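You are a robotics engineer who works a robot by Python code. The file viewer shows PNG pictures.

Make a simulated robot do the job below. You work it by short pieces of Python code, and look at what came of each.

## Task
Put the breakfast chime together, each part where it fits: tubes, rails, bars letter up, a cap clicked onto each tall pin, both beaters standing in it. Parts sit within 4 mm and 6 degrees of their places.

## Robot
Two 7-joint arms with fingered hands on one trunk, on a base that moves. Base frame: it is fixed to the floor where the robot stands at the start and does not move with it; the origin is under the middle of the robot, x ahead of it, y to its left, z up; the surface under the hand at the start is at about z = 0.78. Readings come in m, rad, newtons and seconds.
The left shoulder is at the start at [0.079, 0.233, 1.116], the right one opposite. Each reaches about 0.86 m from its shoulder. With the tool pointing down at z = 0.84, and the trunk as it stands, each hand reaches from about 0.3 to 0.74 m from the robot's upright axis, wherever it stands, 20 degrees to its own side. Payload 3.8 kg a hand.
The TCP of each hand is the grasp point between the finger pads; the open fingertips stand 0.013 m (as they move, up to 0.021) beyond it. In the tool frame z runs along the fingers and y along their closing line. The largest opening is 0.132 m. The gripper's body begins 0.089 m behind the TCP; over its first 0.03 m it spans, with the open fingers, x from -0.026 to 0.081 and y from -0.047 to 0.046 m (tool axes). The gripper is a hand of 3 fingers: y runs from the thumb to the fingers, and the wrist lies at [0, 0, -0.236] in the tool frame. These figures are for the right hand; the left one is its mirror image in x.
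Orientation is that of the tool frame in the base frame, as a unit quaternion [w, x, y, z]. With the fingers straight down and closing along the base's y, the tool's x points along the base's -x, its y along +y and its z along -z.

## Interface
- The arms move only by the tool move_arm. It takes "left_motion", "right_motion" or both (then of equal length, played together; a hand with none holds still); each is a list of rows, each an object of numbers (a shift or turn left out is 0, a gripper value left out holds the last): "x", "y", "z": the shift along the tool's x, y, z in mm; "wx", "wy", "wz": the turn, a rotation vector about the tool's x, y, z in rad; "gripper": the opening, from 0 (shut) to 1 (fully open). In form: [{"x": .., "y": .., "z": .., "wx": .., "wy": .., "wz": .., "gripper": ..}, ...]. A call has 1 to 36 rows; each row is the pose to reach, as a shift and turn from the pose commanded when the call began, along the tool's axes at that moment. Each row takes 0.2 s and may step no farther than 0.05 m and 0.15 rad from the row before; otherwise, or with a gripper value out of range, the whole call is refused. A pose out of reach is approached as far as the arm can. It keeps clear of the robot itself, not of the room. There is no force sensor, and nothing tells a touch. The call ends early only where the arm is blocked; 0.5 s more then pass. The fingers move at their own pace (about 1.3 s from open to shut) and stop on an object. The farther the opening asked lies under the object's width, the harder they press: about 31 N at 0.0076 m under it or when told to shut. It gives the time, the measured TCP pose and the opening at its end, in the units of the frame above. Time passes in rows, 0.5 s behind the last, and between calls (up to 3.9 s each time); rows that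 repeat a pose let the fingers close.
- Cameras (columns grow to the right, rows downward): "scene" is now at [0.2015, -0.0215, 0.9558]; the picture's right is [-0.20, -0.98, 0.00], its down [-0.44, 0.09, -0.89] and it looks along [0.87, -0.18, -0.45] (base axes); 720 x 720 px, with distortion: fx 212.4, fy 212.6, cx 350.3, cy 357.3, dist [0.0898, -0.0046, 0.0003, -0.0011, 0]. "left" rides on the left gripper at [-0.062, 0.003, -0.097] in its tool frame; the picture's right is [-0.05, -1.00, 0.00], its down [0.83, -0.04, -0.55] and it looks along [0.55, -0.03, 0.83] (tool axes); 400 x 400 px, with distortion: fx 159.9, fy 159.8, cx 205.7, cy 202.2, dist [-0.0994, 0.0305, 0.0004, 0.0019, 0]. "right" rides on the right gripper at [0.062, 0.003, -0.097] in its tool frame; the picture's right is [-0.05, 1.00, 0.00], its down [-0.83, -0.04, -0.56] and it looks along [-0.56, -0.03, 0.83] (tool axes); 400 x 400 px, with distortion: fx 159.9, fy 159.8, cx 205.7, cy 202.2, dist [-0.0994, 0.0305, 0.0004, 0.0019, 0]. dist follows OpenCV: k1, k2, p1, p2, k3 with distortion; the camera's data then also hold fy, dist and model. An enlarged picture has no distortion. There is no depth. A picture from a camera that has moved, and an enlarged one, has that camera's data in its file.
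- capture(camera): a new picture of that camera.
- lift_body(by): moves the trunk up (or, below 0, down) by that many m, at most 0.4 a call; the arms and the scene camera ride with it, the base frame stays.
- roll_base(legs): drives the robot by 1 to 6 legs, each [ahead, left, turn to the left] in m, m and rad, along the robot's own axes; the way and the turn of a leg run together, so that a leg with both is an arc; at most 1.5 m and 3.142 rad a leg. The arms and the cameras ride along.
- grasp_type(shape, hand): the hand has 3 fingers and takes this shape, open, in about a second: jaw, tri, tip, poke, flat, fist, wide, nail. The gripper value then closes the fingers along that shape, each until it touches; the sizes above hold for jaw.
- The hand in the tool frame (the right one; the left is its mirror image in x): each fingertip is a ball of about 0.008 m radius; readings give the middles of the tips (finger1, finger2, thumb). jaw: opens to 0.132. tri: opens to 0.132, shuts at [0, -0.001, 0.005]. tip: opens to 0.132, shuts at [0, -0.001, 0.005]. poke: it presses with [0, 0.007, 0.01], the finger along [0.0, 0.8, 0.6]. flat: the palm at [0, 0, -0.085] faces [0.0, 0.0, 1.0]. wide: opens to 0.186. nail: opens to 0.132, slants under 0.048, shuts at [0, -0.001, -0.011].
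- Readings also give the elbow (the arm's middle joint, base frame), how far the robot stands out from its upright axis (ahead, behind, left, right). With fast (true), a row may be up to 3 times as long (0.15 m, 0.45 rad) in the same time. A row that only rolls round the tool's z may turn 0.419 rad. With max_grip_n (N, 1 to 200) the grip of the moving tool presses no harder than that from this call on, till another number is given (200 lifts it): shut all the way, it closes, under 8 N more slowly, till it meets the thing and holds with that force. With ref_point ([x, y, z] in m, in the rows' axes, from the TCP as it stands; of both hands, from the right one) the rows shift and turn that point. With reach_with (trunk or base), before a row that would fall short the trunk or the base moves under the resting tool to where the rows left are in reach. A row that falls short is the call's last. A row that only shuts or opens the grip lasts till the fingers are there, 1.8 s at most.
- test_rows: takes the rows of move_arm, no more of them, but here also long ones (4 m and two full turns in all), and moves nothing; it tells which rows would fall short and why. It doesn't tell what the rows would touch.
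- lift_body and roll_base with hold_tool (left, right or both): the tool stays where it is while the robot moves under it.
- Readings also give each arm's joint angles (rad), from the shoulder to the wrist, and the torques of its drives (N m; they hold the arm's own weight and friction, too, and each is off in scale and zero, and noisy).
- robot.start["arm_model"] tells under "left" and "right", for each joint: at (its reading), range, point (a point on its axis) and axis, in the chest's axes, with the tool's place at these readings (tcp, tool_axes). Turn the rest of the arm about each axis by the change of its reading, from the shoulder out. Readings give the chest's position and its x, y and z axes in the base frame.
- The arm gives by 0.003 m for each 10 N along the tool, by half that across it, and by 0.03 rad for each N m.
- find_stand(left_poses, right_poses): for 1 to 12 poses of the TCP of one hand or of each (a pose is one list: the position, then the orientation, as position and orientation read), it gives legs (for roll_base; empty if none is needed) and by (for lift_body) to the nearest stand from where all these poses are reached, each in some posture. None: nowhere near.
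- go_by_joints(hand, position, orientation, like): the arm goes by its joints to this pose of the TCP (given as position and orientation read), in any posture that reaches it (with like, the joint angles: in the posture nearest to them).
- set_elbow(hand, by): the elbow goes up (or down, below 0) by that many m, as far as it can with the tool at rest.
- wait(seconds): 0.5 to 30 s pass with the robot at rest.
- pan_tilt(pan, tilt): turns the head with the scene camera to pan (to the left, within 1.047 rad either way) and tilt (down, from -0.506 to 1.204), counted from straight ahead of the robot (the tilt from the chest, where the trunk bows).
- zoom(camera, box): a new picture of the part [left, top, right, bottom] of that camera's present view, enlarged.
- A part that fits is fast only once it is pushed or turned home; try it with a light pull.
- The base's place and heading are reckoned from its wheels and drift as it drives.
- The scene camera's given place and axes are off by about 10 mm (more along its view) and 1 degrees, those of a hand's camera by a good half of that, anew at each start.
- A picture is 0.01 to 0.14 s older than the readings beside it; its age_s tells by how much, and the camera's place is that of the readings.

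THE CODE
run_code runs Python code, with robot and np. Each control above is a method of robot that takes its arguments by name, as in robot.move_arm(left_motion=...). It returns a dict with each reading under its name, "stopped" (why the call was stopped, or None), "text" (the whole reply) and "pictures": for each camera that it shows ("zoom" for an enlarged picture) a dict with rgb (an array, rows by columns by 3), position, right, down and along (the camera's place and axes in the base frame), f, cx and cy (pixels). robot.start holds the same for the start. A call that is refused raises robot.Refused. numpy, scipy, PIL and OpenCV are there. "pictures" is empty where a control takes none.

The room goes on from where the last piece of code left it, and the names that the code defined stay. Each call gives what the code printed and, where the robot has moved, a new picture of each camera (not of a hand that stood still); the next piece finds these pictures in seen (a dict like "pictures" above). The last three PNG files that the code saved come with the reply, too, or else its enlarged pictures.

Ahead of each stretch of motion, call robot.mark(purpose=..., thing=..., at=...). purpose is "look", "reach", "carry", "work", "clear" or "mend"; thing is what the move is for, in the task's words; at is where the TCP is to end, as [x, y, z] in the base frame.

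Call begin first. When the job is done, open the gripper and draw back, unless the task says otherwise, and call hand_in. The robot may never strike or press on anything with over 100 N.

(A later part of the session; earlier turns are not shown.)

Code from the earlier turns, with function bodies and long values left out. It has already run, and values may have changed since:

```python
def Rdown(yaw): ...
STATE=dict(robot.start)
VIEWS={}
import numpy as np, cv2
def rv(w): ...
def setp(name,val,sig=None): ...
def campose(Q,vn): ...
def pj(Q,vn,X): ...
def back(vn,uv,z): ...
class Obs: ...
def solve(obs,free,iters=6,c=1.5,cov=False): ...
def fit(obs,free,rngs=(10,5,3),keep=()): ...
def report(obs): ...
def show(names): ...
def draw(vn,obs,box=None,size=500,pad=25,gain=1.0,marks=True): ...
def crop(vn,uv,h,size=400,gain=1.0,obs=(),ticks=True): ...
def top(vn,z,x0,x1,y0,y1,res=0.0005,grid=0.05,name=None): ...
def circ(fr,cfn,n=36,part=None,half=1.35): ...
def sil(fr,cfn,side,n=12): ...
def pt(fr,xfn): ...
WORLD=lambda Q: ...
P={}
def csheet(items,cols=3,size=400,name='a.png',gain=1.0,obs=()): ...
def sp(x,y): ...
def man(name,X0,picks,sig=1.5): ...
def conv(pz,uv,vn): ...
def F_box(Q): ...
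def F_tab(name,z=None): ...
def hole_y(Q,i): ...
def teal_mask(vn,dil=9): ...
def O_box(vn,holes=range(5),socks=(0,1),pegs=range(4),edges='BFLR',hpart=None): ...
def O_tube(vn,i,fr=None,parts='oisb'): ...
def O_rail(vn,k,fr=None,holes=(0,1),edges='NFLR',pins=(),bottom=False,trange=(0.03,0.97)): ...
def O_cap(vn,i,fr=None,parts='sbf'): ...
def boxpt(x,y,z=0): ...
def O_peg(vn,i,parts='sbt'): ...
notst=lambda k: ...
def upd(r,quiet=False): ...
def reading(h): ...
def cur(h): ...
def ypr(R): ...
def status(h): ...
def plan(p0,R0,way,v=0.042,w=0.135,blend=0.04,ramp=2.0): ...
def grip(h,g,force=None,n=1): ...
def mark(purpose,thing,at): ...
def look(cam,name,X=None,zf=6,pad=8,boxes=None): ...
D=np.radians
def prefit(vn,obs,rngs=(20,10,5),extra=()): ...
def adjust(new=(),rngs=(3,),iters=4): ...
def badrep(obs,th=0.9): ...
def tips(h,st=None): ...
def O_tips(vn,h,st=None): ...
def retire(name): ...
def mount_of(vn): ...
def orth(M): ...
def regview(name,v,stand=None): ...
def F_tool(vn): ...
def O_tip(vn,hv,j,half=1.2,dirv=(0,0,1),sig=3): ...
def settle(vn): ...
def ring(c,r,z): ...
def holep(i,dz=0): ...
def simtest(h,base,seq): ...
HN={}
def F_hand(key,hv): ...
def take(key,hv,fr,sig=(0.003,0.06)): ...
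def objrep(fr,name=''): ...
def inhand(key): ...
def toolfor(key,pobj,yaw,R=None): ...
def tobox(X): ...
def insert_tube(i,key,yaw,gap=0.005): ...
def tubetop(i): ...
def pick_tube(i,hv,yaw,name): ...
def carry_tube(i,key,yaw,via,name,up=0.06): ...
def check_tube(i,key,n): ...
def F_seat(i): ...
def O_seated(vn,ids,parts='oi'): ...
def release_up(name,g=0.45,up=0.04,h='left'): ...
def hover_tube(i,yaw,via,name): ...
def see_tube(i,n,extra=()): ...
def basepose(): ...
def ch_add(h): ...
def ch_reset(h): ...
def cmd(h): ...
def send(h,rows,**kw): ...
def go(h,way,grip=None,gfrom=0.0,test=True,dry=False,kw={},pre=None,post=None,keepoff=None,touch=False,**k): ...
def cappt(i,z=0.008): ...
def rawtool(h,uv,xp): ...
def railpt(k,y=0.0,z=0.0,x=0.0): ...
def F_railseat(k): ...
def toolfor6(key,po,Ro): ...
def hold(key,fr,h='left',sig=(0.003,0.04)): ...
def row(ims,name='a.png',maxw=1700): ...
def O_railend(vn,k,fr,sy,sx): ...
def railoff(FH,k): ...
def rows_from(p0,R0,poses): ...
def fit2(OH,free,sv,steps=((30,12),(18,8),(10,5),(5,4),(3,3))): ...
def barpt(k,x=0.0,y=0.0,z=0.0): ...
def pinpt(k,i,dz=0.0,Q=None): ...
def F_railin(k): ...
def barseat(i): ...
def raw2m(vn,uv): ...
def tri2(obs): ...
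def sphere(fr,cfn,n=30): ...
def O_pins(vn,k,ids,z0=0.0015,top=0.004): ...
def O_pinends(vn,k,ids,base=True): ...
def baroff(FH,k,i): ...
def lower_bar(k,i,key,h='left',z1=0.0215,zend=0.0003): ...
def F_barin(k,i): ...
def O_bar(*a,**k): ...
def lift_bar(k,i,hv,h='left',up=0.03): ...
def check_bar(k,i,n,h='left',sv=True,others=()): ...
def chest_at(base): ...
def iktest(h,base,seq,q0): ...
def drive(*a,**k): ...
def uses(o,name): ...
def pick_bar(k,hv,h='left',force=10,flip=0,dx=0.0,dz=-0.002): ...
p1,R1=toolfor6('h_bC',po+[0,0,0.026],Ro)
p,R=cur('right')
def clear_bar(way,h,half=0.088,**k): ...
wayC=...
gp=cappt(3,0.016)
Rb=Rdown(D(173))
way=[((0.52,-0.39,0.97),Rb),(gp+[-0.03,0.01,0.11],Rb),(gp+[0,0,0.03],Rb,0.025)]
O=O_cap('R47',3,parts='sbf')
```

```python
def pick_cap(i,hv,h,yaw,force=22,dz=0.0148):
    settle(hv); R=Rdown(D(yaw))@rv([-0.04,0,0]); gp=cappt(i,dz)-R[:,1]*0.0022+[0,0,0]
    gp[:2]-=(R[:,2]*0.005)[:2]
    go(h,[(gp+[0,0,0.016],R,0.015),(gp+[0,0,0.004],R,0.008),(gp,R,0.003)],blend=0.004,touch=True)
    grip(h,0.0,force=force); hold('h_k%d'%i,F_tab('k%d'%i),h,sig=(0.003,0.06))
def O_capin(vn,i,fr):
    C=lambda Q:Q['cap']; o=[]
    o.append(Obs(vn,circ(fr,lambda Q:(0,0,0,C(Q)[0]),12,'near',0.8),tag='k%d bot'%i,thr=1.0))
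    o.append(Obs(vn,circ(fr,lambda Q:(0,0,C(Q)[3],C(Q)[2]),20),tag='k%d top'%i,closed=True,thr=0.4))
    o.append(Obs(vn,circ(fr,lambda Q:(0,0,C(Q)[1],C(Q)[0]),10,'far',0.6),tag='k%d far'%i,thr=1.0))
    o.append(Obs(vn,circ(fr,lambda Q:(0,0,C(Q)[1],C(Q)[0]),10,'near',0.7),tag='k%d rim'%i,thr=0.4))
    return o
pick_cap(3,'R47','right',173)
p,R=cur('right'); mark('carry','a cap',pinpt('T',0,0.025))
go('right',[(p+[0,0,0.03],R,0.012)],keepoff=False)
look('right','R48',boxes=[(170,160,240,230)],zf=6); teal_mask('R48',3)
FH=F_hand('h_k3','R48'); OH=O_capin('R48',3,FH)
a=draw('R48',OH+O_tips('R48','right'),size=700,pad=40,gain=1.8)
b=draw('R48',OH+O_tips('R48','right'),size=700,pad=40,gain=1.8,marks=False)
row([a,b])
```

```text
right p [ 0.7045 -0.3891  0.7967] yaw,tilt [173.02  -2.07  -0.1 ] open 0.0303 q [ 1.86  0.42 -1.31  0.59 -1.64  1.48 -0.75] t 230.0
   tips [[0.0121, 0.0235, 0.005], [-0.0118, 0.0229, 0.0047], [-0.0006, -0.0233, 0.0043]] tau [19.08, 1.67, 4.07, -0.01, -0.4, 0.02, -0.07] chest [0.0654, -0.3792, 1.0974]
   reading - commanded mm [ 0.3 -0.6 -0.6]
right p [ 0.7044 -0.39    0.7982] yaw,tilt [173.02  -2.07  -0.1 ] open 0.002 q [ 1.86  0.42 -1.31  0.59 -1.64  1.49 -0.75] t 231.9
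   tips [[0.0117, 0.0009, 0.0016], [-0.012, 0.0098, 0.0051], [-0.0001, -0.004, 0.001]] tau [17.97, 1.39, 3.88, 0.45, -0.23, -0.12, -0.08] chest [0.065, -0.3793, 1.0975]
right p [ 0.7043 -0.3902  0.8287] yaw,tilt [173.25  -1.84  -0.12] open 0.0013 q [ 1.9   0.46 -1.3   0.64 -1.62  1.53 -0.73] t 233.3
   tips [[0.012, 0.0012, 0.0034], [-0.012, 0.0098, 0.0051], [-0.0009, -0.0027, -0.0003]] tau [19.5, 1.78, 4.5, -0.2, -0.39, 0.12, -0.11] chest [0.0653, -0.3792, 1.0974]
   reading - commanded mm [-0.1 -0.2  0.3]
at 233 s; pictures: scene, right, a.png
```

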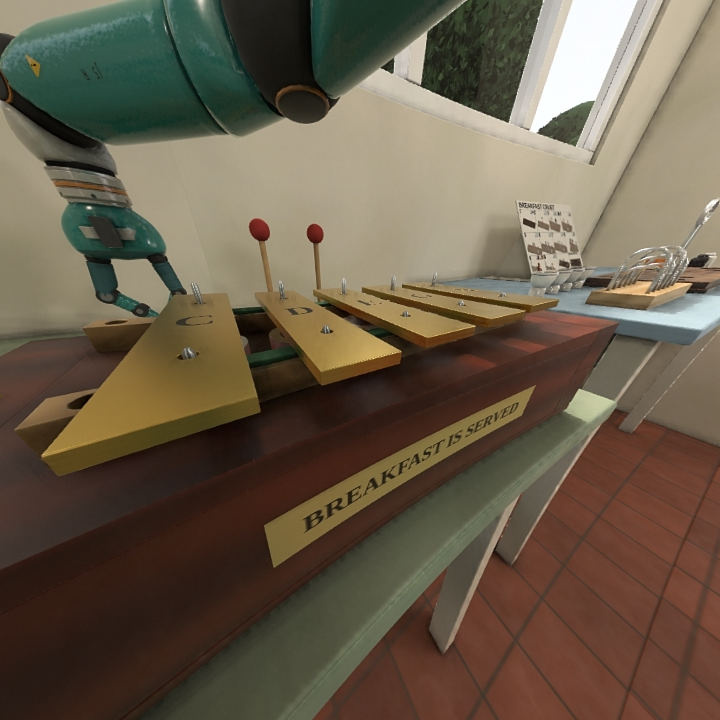

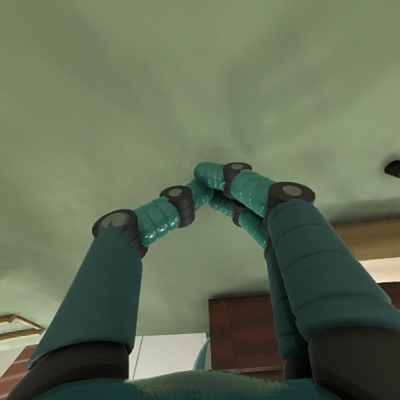

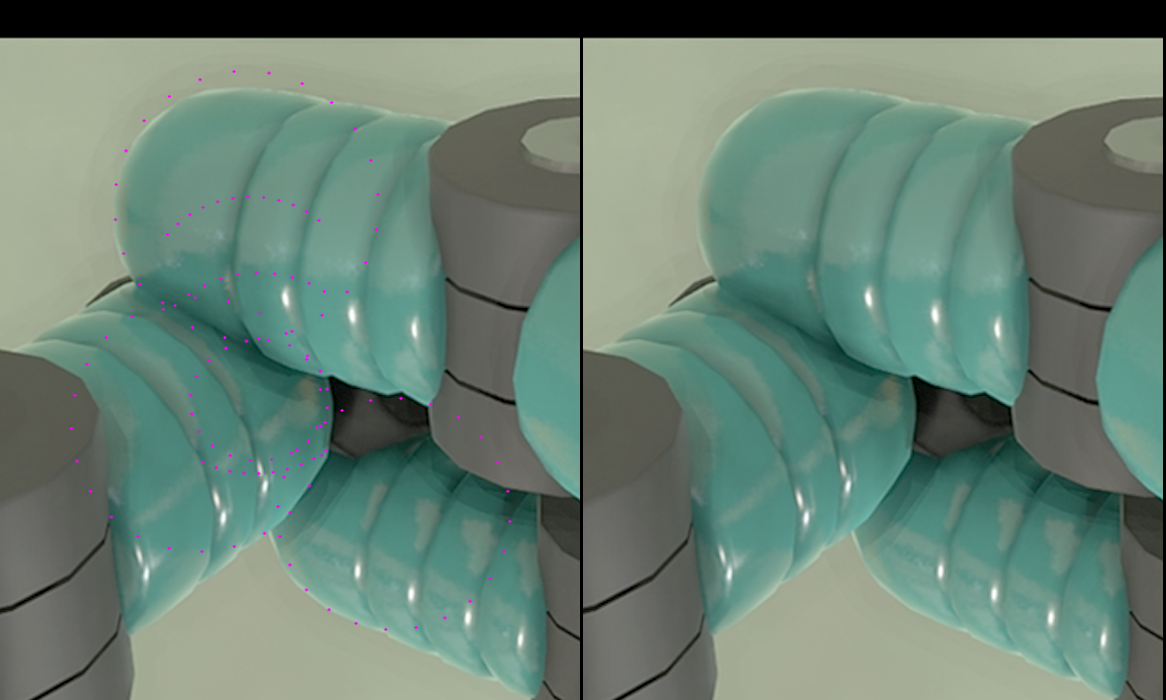

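```python
ft=F_tool('R48'); p,R=ft(P)
X=p+R@np.array([0,0.008,0.002])
a=crop('R48',X,75,800,gain=2.4)
look('scene','S48',[p[None]+np.array([[0,0.05,0.03],[0,-0.05,-0.02]])],zf=6)
b=crop('S48',p,150,800,gain=1.5)
row([a,b]); print(pj(P,'R48',np.array([p+R@np.array([x,y,z]) for x,y,z in[(0,0.008,0),(0,0.008,0.016),(0.0074,0.008,0.016),(-0.0074,0.008,0.0035)]])))
```

```text
[[302.8456 201.787 ]
 [294.9735 139.3625]
 [293.1341  84.0135]
 [302.6215 241.5581]]
at 233 s; pictures: a.png
```

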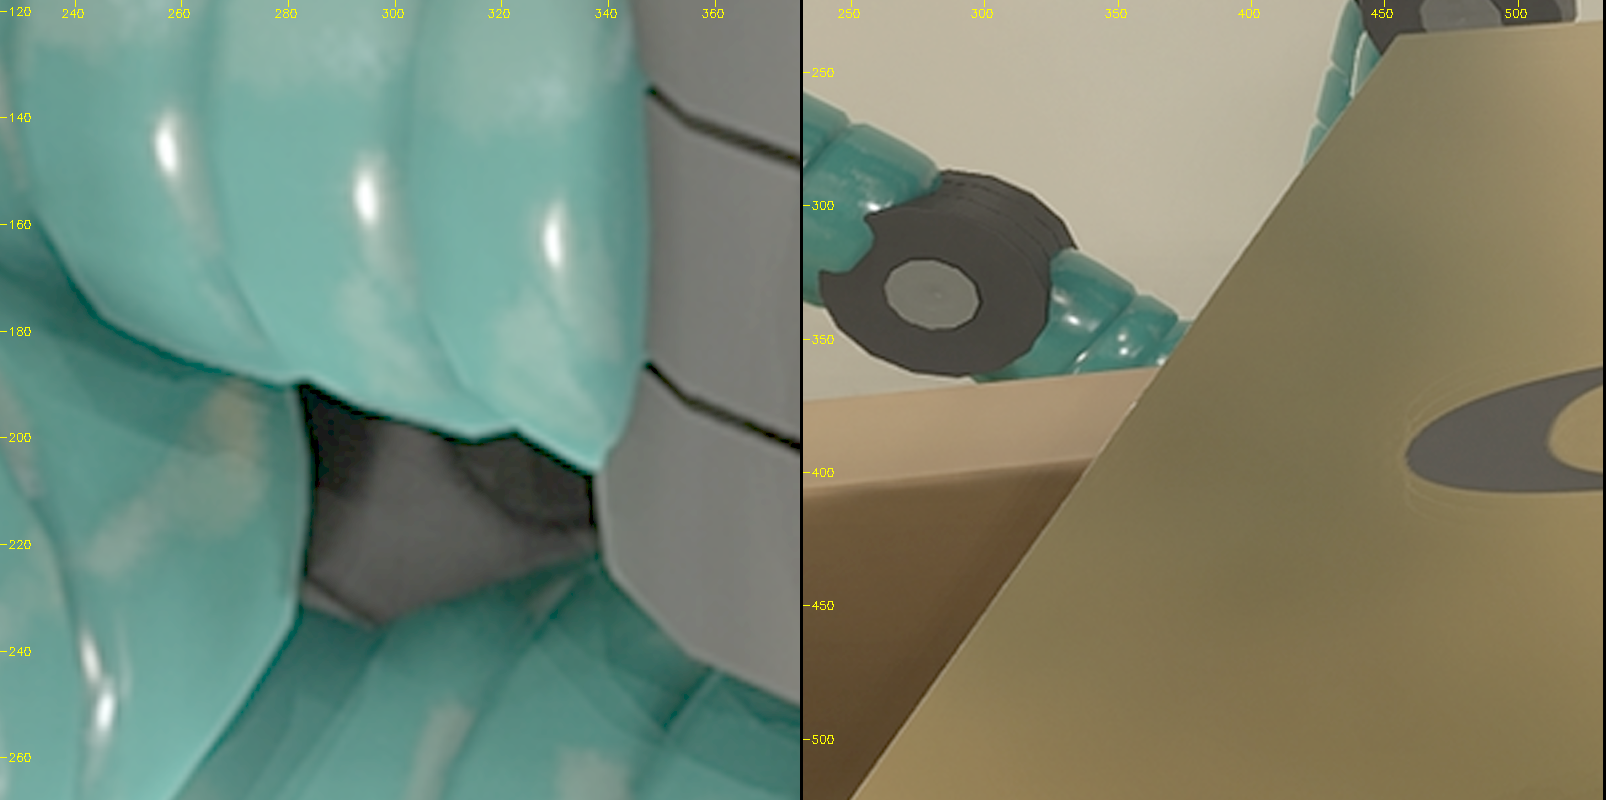

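```python
mark('mend','a cap',[0.50,-0.39,0.99])
p,R=cur('right')
go('right',[(p+[-0.03,0.005,0.09],R),((0.50,-0.39,0.99),R)],v=0.03,blend=0.06)
p,R=cur('right')
look('right','R49',boxes=[(170,160,240,230)],zf=6); look('scene','S49',[p[None]+np.array([[0,0.03,0.02],[0,-0.03,-0.025]])],zf=6)
p,R=F_tool('R49')(P)
row([crop('R49',p+R@np.array([0,0.008,0.002]),75,600,gain=2.4),crop('S49',p+[0,0,-0.005],130,900,gain=1.8)])
```

```text
right p [ 0.4997 -0.3909  0.9901] yaw,tilt [173.02  -1.84  -0.12] open 0.0007 q [ 2.07  0.88 -1.15  1.77 -1.35  1.78  0.06] t 236.2
   tips [[0.0119, 0.0007, 0.0024], [-0.012, 0.0086, 0.0043], [0.0002, -0.0032, 0.0006]] tau [14.21, 0.38, 7.14, -1.29, -0.27, 0.17, -0.11] chest [0.0667, -0.3787, 1.0945]
   reading - commanded mm [-0.3 -0.8  0.1]
at 236 s; pictures: scene, right, a.png
```

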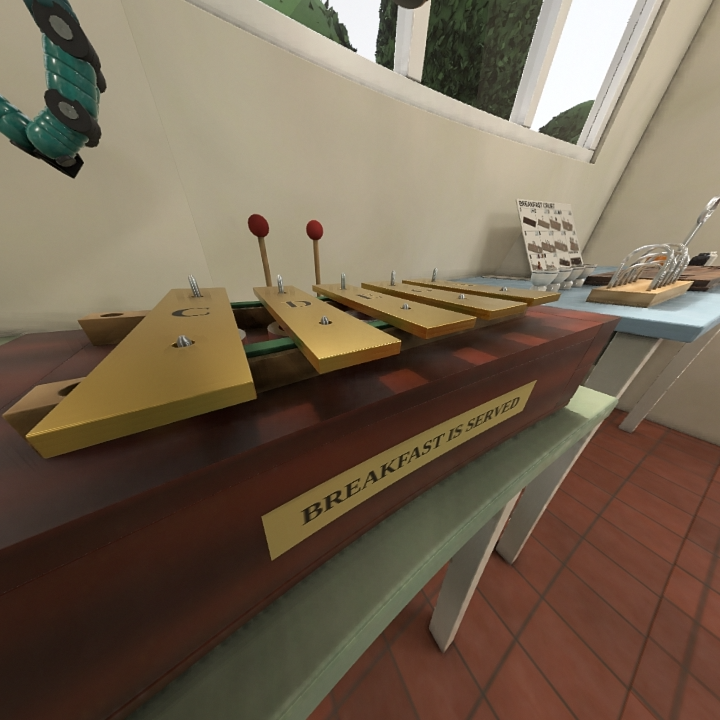

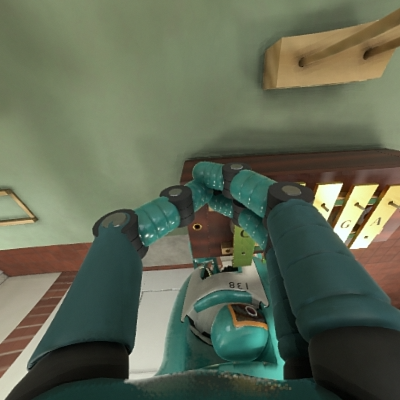

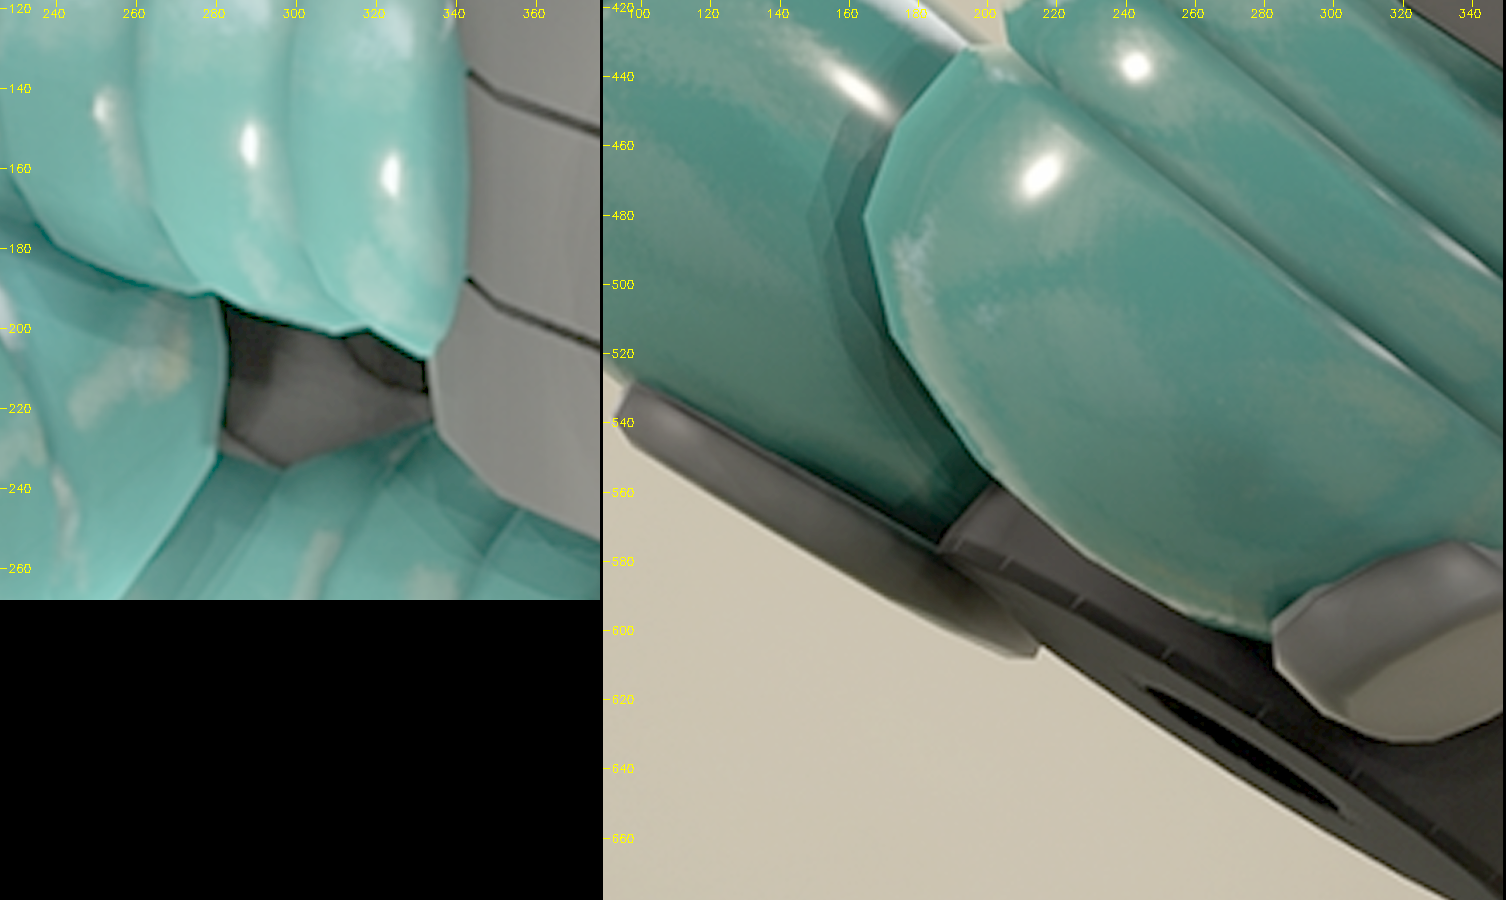

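```python
def aimed(vn,X,half,size=800,gain=1.0,obs=(),marks=True):
    v=VIEWS[vn]; pc,Rc=campose(P,vn); d=np.array(X)-pc; L_=np.linalg.norm(d); d/=L_
    r=np.cross(d,[0,0,1.]) if v['cam']=='scene' else np.cross(Rc[:,1],d); r/=np.linalg.norm(r); Rn=np.array([r,np.cross(d,r),d]).T; f=size/2/(half/L_)
    K0=np.array([[v['f'],0,v['cx']],[0,v['f'],v['cy']],[0,0,1]]); K1=np.array([[f,0,size/2],[0,f,size/2],[0,0,1]]); H=K1@Rn.T@Rc@np.linalg.inv(K0)
    out=cv2.warpPerspective(v['rgb'],H,(size,size),flags=cv2.INTER_CUBIC)
    if gain!=1: out=np.clip(255*(out/255.)**(1/gain),0,255).astype(np.uint8)
    for o in obs:
        if o.vn!=vn or not marks: continue
        for q in cv2.perspectiveTransform(o.uv(P)[None],H)[0]:
            if np.abs(q).max()<1e4: cv2.circle(out,(int(q[0]*16),int(q[1]*16)),16,(255,0,255),-1,cv2.LINE_AA,4)
    AIM.update(vn=vn,Hi=np.linalg.inv(H)); return out
AIM={}
def ap(x,y): return cv2.perspectiveTransform(np.array([[[x,y]]],float),AIM['Hi'])[0,0]
row([aimed('S49',p+R@[0,0.006,0.006],0.022,900,gain=2.0)])
print(VIEWS['S49']['rgb'].shape)
```

```text
(887, 748, 3)
at 236 s; pictures: a.png
```

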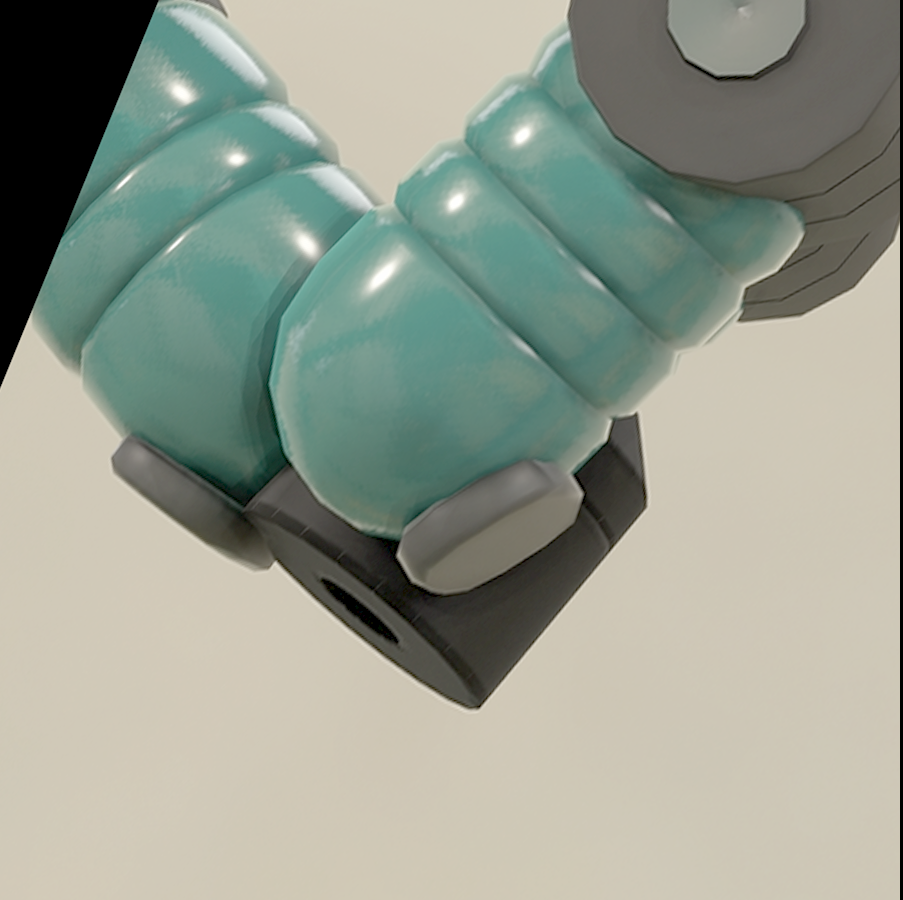

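```python
setp('bore',0.0025,0.001)
FH=F_hand('h_k3','R49')
HN['h_k3']=np.diag([-1.,1,-1]); setp('h_k3',[0,0.002,0.014,0.71,0,0],[0.003,0.005,0.005,0.3,0.2,0.01])
OM=[Obs('S49',pt(FH,lambda Q:(0,0,0)),ap(362,611),1.5,'borec')]
solve(OM,['h_k3'],iters=5); P['h_k3'][3:]=[0.71,0,0]; print(P['h_k3'],inhand('h_k3')[1][:,2])
Oc=[Obs('S49',circ(FH,lambda Q:(0,0,0,Q['bore'][0]),24),tag='bore',closed=True,thr=0.5),
    Obs('S49',circ(FH,lambda Q:(0,0,0,Q['cap'][0]-0.0003),24,'far',1.3),tag='rimfar')]
Oc+=[Obs('S49',sil(FH,lambda Q:(0,0,0.001,0.012,Q['cap'][0]),sd,12),tag='sil%d'%sd) for sd in(-1,1)]
Ot=[Obs('R49',circ(FH,lambda Q:(0,0,Q['cap'][3],Q['cap'][2]),24),tag='top',closed=True),Obs('R49',circ(FH,lambda Q:(0,0,Q['cap'][1],Q['cap'][0]),40),tag='rim',closed=True)]
p,R=F_tool('R49')(P)
row([crop('R49',p+R@np.array([0,0.008,0.002]),95,700,gain=2.4,obs=Ot),aimed('S49',p+R@[0,0.006,0.008],0.018,800,gain=2.0,obs=Oc)])
```

```text
[-0.0001  0.0013  0.0136  0.71    0.      0.    ] [ 0.      0.6518 -0.7584]
at 236 s; pictures: a.png
```

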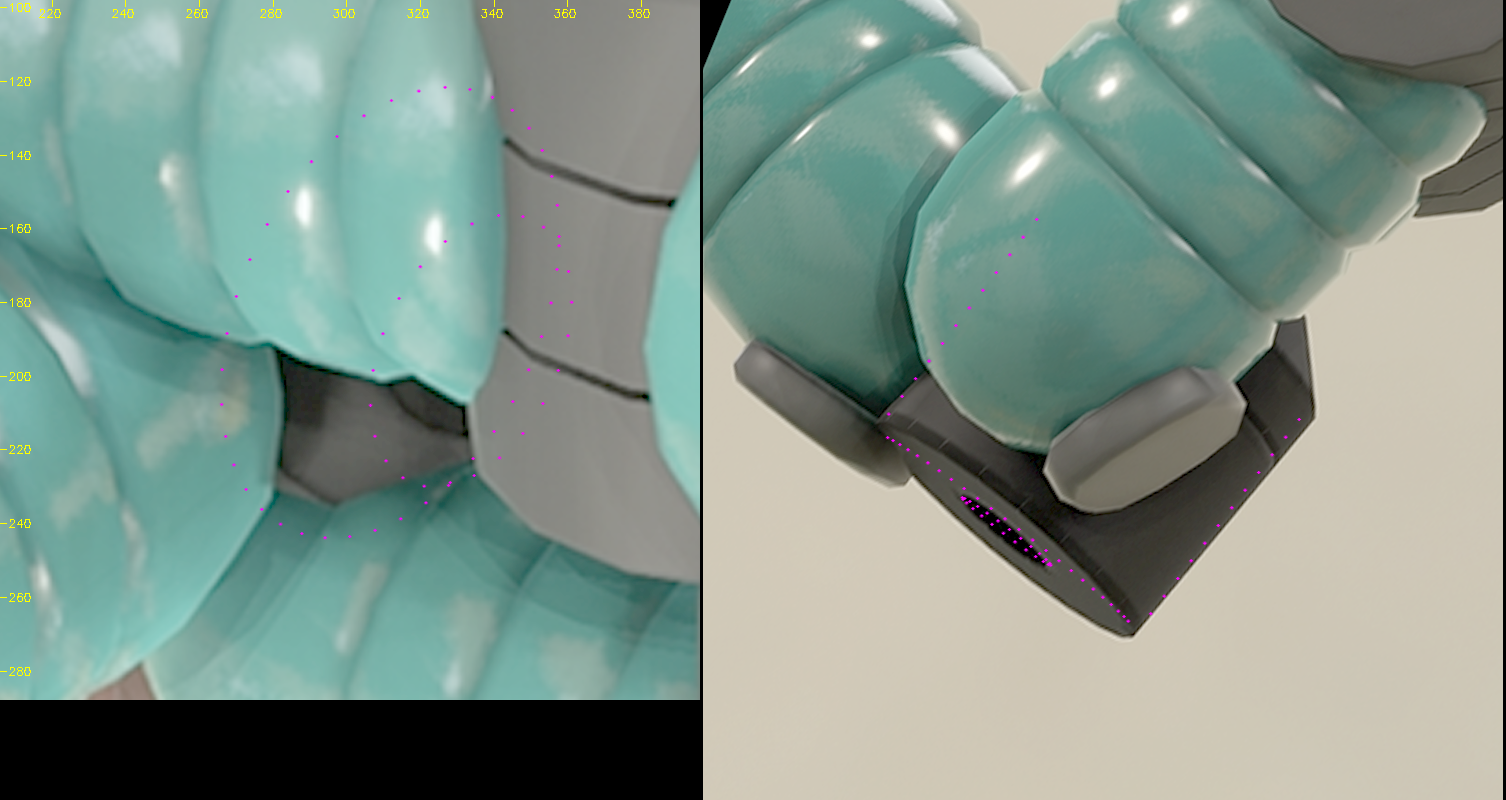

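```python
def setaxis(key,u):
    u=np.array(u,float); u/=np.linalg.norm(u); a=HN[key][:,2]; w=np.cross(a,u); P[key][3:]=w/np.linalg.norm(w)*np.arccos(a@u)
HN['h_k3']=np.diag([-1.,1,-1]); setaxis('h_k3',[0.28,0.64,-0.72]); HN['h_k3']=inhand('h_k3')[1]
setp('h_k3',[-0.001,0.0013,0.0136,0,0,0],[0.003,0.005,0.005,0.3,0.3,0.3])
solve(OM,['h_k3'],iters=5)
side=[o for o in Oc if o.tag.startswith('sil')]; side=[max(side,key=lambda o:o.uv(P)[:,0].mean())]
Oc2=Oc[:2]+side
fit(Oc2,['h_k3','bore'],(8,4,3),keep=OM); report(Oc2)
# arcs in the hand camera, picked by eye: top disc and shoulder
def arcobs(vn,cfn,pts_,tag):
    o=Obs(vn,circ(FH,cfn,720),tag=tag,closed=True,sig=1.5)
    def meas(rng,o=o):
        uv=o.uv(P); o.e=np.array(pts_,float); o.idx=np.array([np.argmin(np.linalg.norm(uv-e,axis=1)) for e in o.e])
        t=np.roll(uv,-1,0)-np.roll(uv,1,0); t/=np.linalg.norm(t,axis=1,keepdims=True); o.n=np.c_[t[:,1],-t[:,0]][o.idx]
    o.measure=meas; return o
Oa=[arcobs('R49',lambda Q:(0,0,Q['cap'][3],Q['cap'][2]),[(312,202),(318,210),(326,214),(332,216)],'topdisc'),arcobs('R49',lambda Q:(0,0,Q['cap'][1],Q['cap'][0]),[(283,226),(290,231),(296,234)],'shoulder')]
for o in Oa: o.measure(0)
report(Oa); print(P['h_k3'],inhand('h_k3')[1][:,2])
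fit(Oc2+Oa,['h_k3','bore'],(4,3,3),keep=OM); report(Oc2+Oa); show(['h_k3','bore']); print(inhand('h_k3')[1][:,2])
row([crop('R49',p+R@np.array([0,0.008,0.002]),95,700,gain=2.4,obs=Ot),aimed('S49',p+R@[0,0.006,0.008],0.018,800,gain=2.0,obs=Oc)])
```

```text
S49 bore 24 mean 0.01 mad 0.09
S49 rimfar 22 mean -0.01 mad 0.08
S49 sil1 12 mean 0.01 mad 0.06
R49 topdisc 4 mean -1.56 mad 1.56
R49 shoulder 3 mean -1.63 mad 1.63
[-0.0014  0.0016  0.0139 -0.0257  0.0611  0.0437] [ 0.2066  0.6297 -0.7489]
S49 bore 24 mean -0.01 mad 0.14
S49 rimfar 22 mean 0.05 mad 0.11
S49 sil1 12 mean -0.01 mad 0.12
R49 topdisc 4 mean -0.80 mad 1.21
R49 shoulder 3 mean 0.10 mad 0.10
h_k3 [-0.0016  0.0016  0.0139 -0.0012  0.1196 -0.0285] +- [0.0003 0.0001 0.0001 0.0273 0.0722 0.0829]
bore [0.0026] +- [0.0001]
[ 0.2095  0.6301 -0.7477]
at 236 s; pictures: a.png
```

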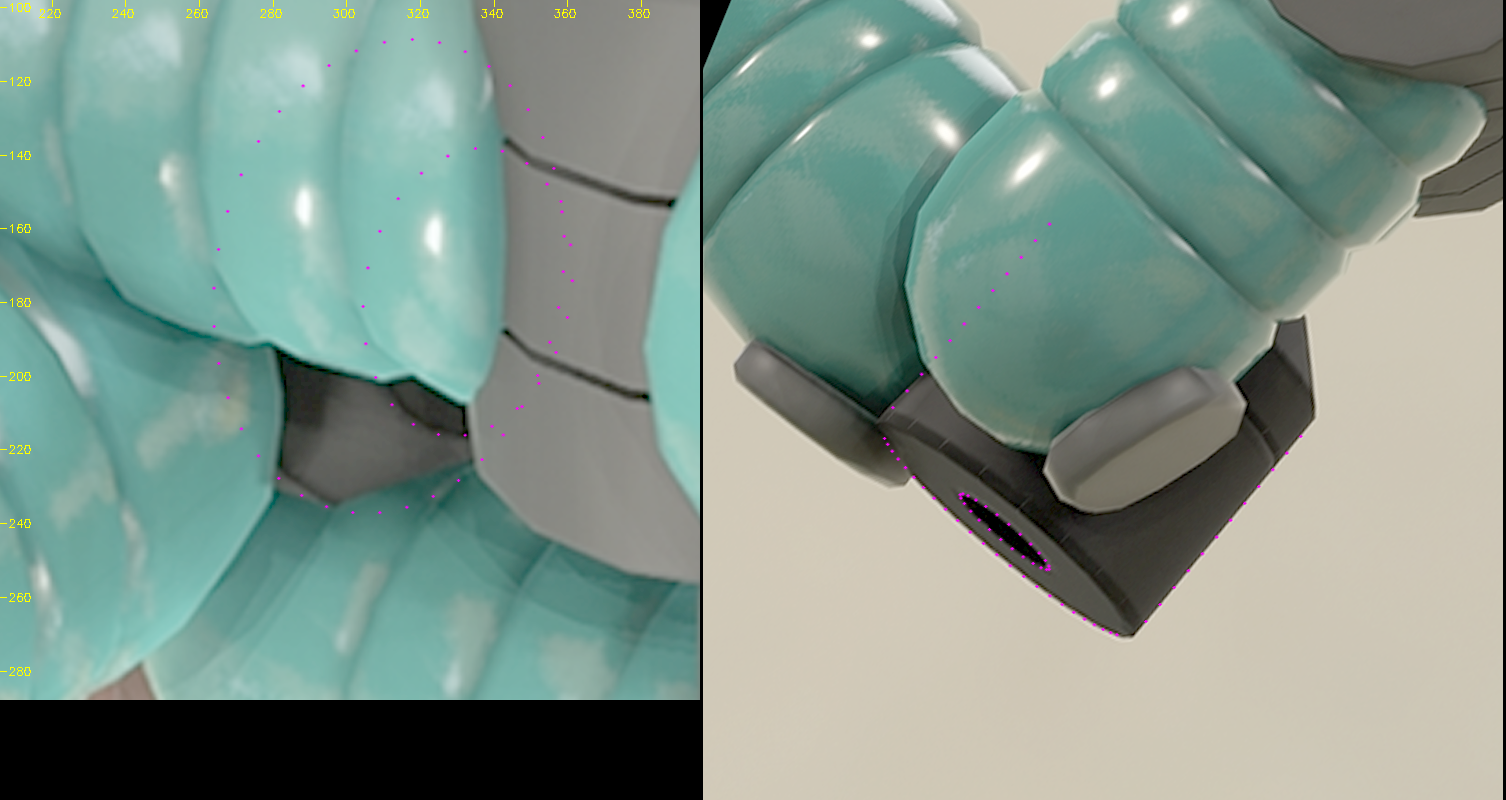

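```python
settle('R49'); tip0=pinpt('T',0,P['pinT'][2]); print(tip0)
for yaw in (100,85,70,55):
    p1,R1=toolfor('h_k3',tip0+[0,0,0.012],yaw); p2,_=toolfor('h_k3',tip0-[0,0,0.01],yaw)
    print(yaw,'wrist',(p1-0.236*R1[:,2]).round(3),'cam',(p1+R1@[0.062,0,-0.097]).round(3),'box',(p1+R1@[-0.06,0,-0.12]).round(3),end=' ')
    go('right',[(p1+[0.01,0.005,0.03],R1),(p1,R1,0.015),(p2,R1,0.015),(p2+[0.02,0,0],R1,0.015),(p2+[0.03,0,0.05],R1,0.02)],dry=True,keepoff=False)
```

```text
[ 0.4112 -0.4383  0.9196]
100 wrist [ 0.559 -0.361  1.118] cam [ 0.493 -0.463  1.027] box [ 0.476 -0.341  1.018] 20 every row is in reach
85 wrist [ 0.574 -0.402  1.118] cam [ 0.483 -0.484  1.027] box [ 0.499 -0.361  1.018] 22 every row is in reach
70 wrist [ 0.578 -0.445  1.118] cam [ 0.469 -0.501  1.027] box [ 0.517 -0.386  1.018] 24 every row is in reach
55 wrist [ 0.57  -0.488  1.118] cam [ 0.451 -0.514  1.027] box [ 0.526 -0.415  1.018] 25 every row is in reach
at 236 s; pictures: scene
```

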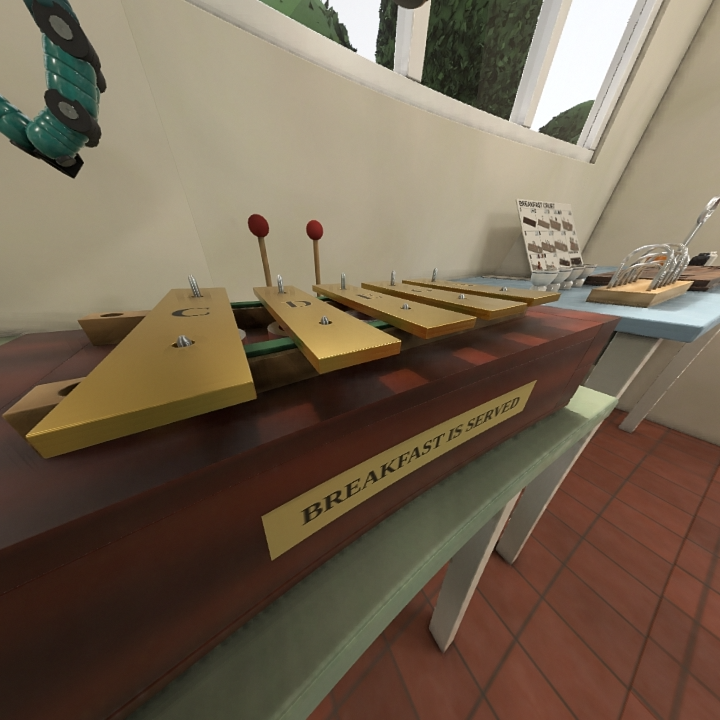

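```python
YW=95
mark('mend','a cap',tip0+[0,0,0.01])
p1,R1=toolfor('h_k3',tip0+[0,0,0.006],YW)
go('right',[(p1+[0.008,0.004,0.025],R1),(p1,R1,0.012)],keepoff=False,w=0.12)
look('right','R50',boxes=[(60,60,340,260)],zf=5)
look('scene','S50',[np.array([tip0+[0,0,0.03],tip0+[0,0.02,-0.02],pinpt('T',1,0.02),pinpt('T',1,0.004)]),np.array([pinpt('S',0,0.005),pinpt('S',1,0.005)])],zf=6)
FH=F_hand('h_k3','R50')
OS=O_pins('S50','T',(0,1),z0=0.007)+O_pinends('S50','T',(0,1),base=False)+O_bar('S50','C',F_barin('C',0),holes=(1,),edges='')+O_bar('S50','D',F_barin('D',1),holes=(1,),edges='')
prefit('S50',OS[:6],(12,6,3))
Oc=[Obs('S50',sil(FH,lambda Q:(0,0,0.0005,0.005,Q['cap'][0]),sd,8),tag='sil%d'%sd) for sd in(-1,1)]+[Obs('S50',circ(FH,lambda Q:(0,0,0,Q['cap'][0]-0.0003),24,'near',1.3),tag='rimnear')]
row([cv2.resize(VIEWS['R50']['rgb'],None,fx=0.55,fy=0.55,interpolation=cv2.INTER_AREA),aimed('S50',tip0+[0,0,0.006],0.028,800,gain=1.6,obs=Oc+OS)])
```

```text
right p [ 0.4208 -0.4351  0.9352] yaw,tilt [ 95.02 -16.67  38.52] open 0.0 q [ 2.19  0.8  -1.72  1.56 -0.73  1.77  1.16] t 240.2
   tips [[0.0121, -0.0061, -0.0002], [-0.0116, 0.0025, 0.0039], [0.0001, 0.0011, -0.0009]] tau [15.83, 1.35, 6.52, -1.73, 0.06, 0.5, -0.11] chest [0.0675, -0.3779, 1.0948]
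   reading - commanded mm [-0.3  0.9 -0.1]
at 240 s; pictures: scene, right, a.png
```

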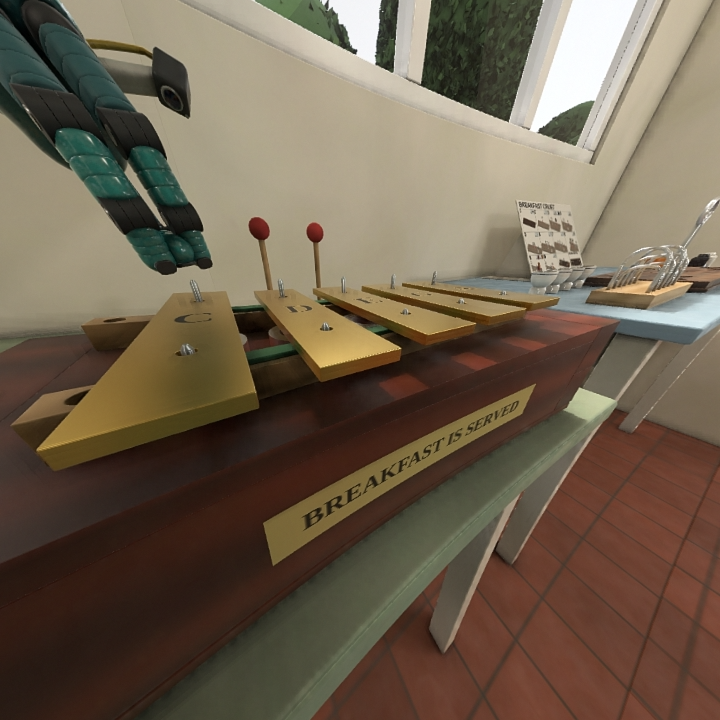

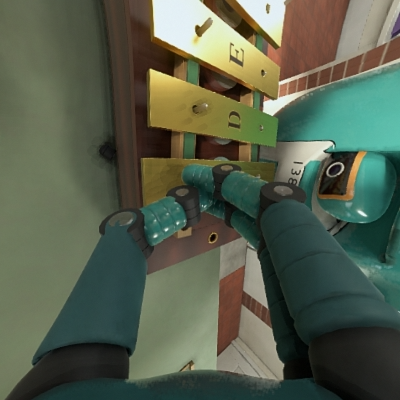

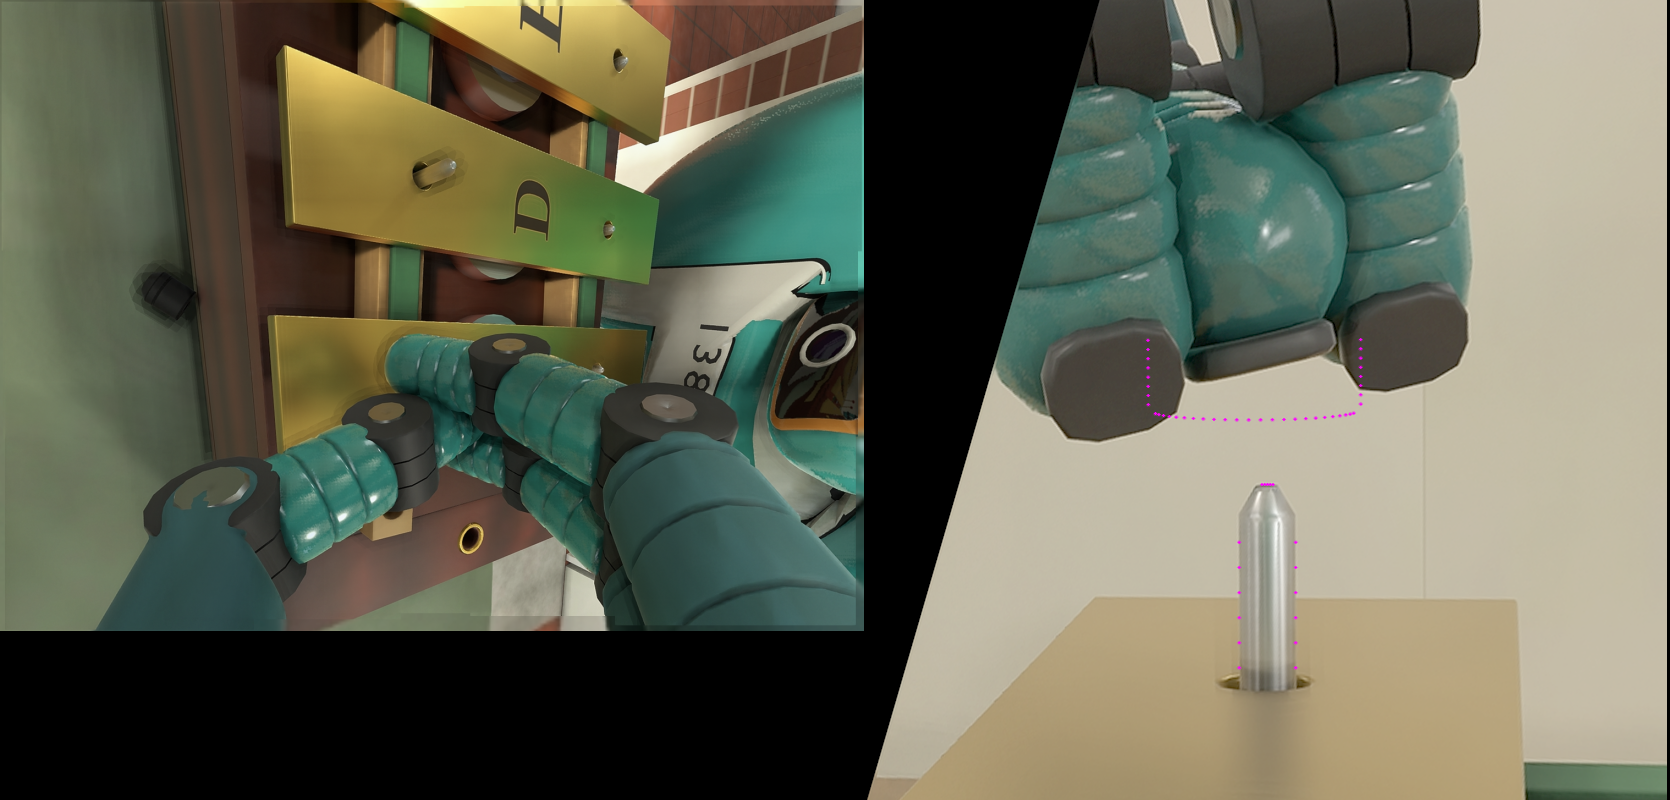

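```python
look('right','R51',boxes=[(80,125,135,180)],zf=6); VIEWS['R51']['same']='R50'
OL=O_bar('R50','D',F_barin('D',1),edges='F')+O_bar('R50','E',F_barin('E',2),holes=(1,),edges='')+O_box('R50',holes=(),socks=(0,),pegs=(),edges='')+O_bar('R50','C',F_barin('C',0),holes=(),edges='F')
prefit('R50',OL,(10,5,3)); solve(OL,['v_R50']); show(['v_R50'])
X=back('R51',raw2m('R51',(107,151)),P['zt'][0]+0.0074)[0]; print(X,'box frame',tobox(X))
a=aimed('R51',X,0.025,700,gain=2.2)
b=top('R51',P['zt'][0]+0.0074,X[0]-0.035,X[0]+0.035,X[1]-0.035,X[1]+0.035,0.0001,0.01); b=np.clip(255*(b/255.)**(1/2.2),0,255).astype(np.uint8)
row([a,b])
```

```text
v_R50 [ 0.0005 -0.0006 -0.0001  0.0009  0.0004 -0.0026] +- [0.0001 0.0002 0.0001 0.0008 0.0009 0.0006]
[ 0.4556 -0.4718  0.7883] box frame [ 0.0958  0.0835 -0.0923]
at 240 s; pictures: a.png
```

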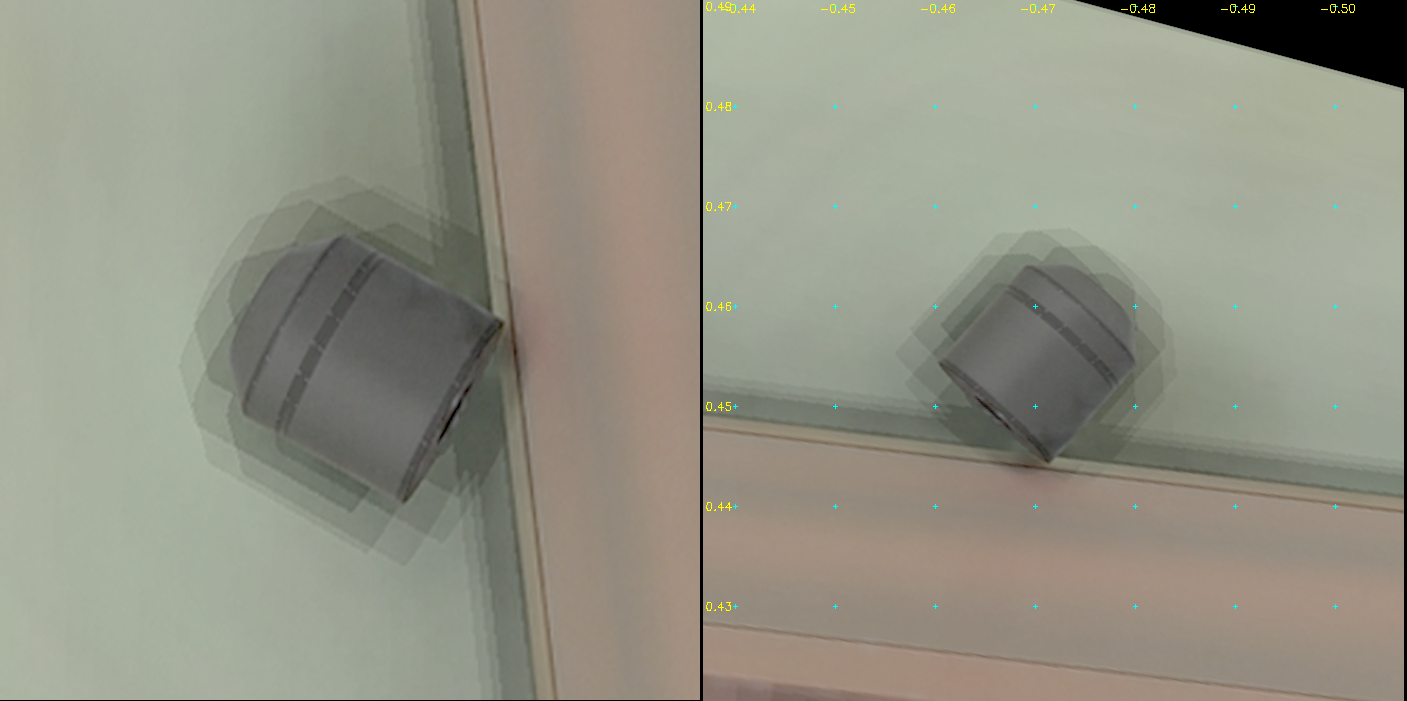

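```python
retire('k3')
def F_lie(key):
    def f(Q):
        b=Q[key]; a=np.array([np.cos(b[2]),np.sin(b[2]),0]); R=np.array([[0,0,-1.],np.cross(a,[0,0,-1.]),a]).T
        return np.array([b[0],b[1],Q['zt'][0]+Q['cap'][0]])-a*0.008,R
    return f
setp('lie',[0.4553,-0.4712,D(-42)])
def O_lie(vn,key='lie'):
    fr=F_lie(key); C=lambda Q:Q['cap']
    o=[Obs(vn,sil(fr,lambda Q:(0,0,0.001,C(Q)[1]-0.001,C(Q)[0]),sd,10),tag='lie sil') for sd in(-1,1)]
    def end(Q,cam):
        p,R=fr(Q); c=R.T@(cam-p); a=np.arctan2(c[1],c[0])+(np.pi if c[2]<0 else 0)+np.linspace(-1.2,1.2,14); r=C(Q)[0]-0.0002
        return np.c_[r*np.cos(a),r*np.sin(a),0*a]@R.T+p
    def topd(Q,cam):
        p,R=fr(Q); c=R.T@(cam-p); a=np.arctan2(c[1],c[0])+(np.pi if c[2]>C(Q)[3] else 0)+np.linspace(-0.9,0.9,8); r=C(Q)[2]
        return np.c_[r*np.cos(a),r*np.sin(a),0*a+C(Q)[3]]@R.T+p
    return o+[Obs(vn,end,tag='lie bottom'),Obs(vn,topd,tag='lie top')]
O=O_lie('R51'); fit(O,['lie'],(6,3,3)); report(O); show(['lie']); print(tobox(np.r_[P['lie'][:2],0.788]))
a=aimed('R51',np.r_[P['lie'][:2],0.788],0.02,400,gain=2.2,obs=O)
gp=cappt(4,0.0); mark('reach','a cap',gp); p,R=cur('right')
go('right',[(p+[0.01,0,0.03],R,0.025),((0.48,-0.48,1.02),Rdown(D(115)))],keepoff=False,grip=0.2)
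r=upd(robot.grasp_type(shape='nail',hand='right'))
Rb=Rdown(D(120))@rv([-0.04,0,0])
way=[((0.66,-0.575,1.02),Rb),(gp+[0.004,0,0.14],Rb,0.03),(gp+[0,0,0.03],Rb,0.025)]
go('right',way+[(gp-[0,0,0.003],Rb,0.02)],blend=0.05,dry=True)
go('right',way,blend=0.05,grip=0.026/0.132); print(STATE['right_elbow'])
look('right','R52',boxes=[(130,110,290,260)],zf=6)
O=O_cap('R52',4,parts='sbf'); fit(O,['k4'],(15,8,3)); adjust(O); show(['k4','v_R52']); report(O)
row([a,draw('R52',O+O_tips('R52','right'),size=600,pad=80,gain=1.5)])
```

```text
R51 lie sil 9 mean 1.35 mad 1.35
R51 lie sil 10 mean -0.20 mad 0.25
R51 lie bottom 14 mean 0.80 mad 0.91
R51 lie top 8 mean 0.70 mad 0.74
lie [ 0.4558 -0.4712 -0.7054] +- [0.0001 0.0001 0.012 ]
[ 0.0959  0.0841 -0.0926]
right p [ 0.4813 -0.4807  1.0189] yaw,tilt [114.97   0.18   0.29] open 0.0242 q [ 2.39  1.25 -1.56  1.98 -1.11  1.53  0.9 ] t 242.6
   tips [[0.0117, 0.0209, 0.0052], [-0.012, 0.0204, 0.0048], [-0.0005, -0.0222, 0.0045]] tau [12.13, -2.26, 6.89, -2.74, -0.27, 0.17, -0.02] chest [0.0656, -0.3785, 1.0982]
   reading - commanded mm [ 1.2 -0.6 -1. ]
16 every row is in reach
right p [ 0.6691 -0.5836  0.811 ] yaw,tilt [119.9   -1.15   2.12] open 0.0257 q [ 1.92  1.06 -1.68  1.25 -1.32  1.3   0.17] t 246.8
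   tips [[0.0118, 0.0215, -0.0115], [-0.0112, 0.0206, -0.0113], [0.0, -0.0226, -0.0122]] tau [16.14, 1.96, 6.62, -1.28, -0.36, 0.07, -0.03] chest [0.0658, -0.3788, 1.0961]
   reading - commanded mm [ 1.9 -0.2  0.1]
[0.439, -0.7313, 1.1295]
k4 [ 0.6672 -0.5832] +- [0.0003 0.0003]
v_R52 [ 0.0005  0.      0.0004 -0.0001  0.0004  0.    ] +- [0.0003 0.0003 0.0003 0.0011 0.0011 0.0011]
R52 k4 sil 8 mean -0.16 mad 0.25
R52 k4 sil 8 mean 0.24 mad 0.24
R52 k4 bot 14 mean 0.08 mad 0.18
R52 k4 far 14 mean 0.05 mad 0.17
at 247 s; pictures: scene, right, a.png
```

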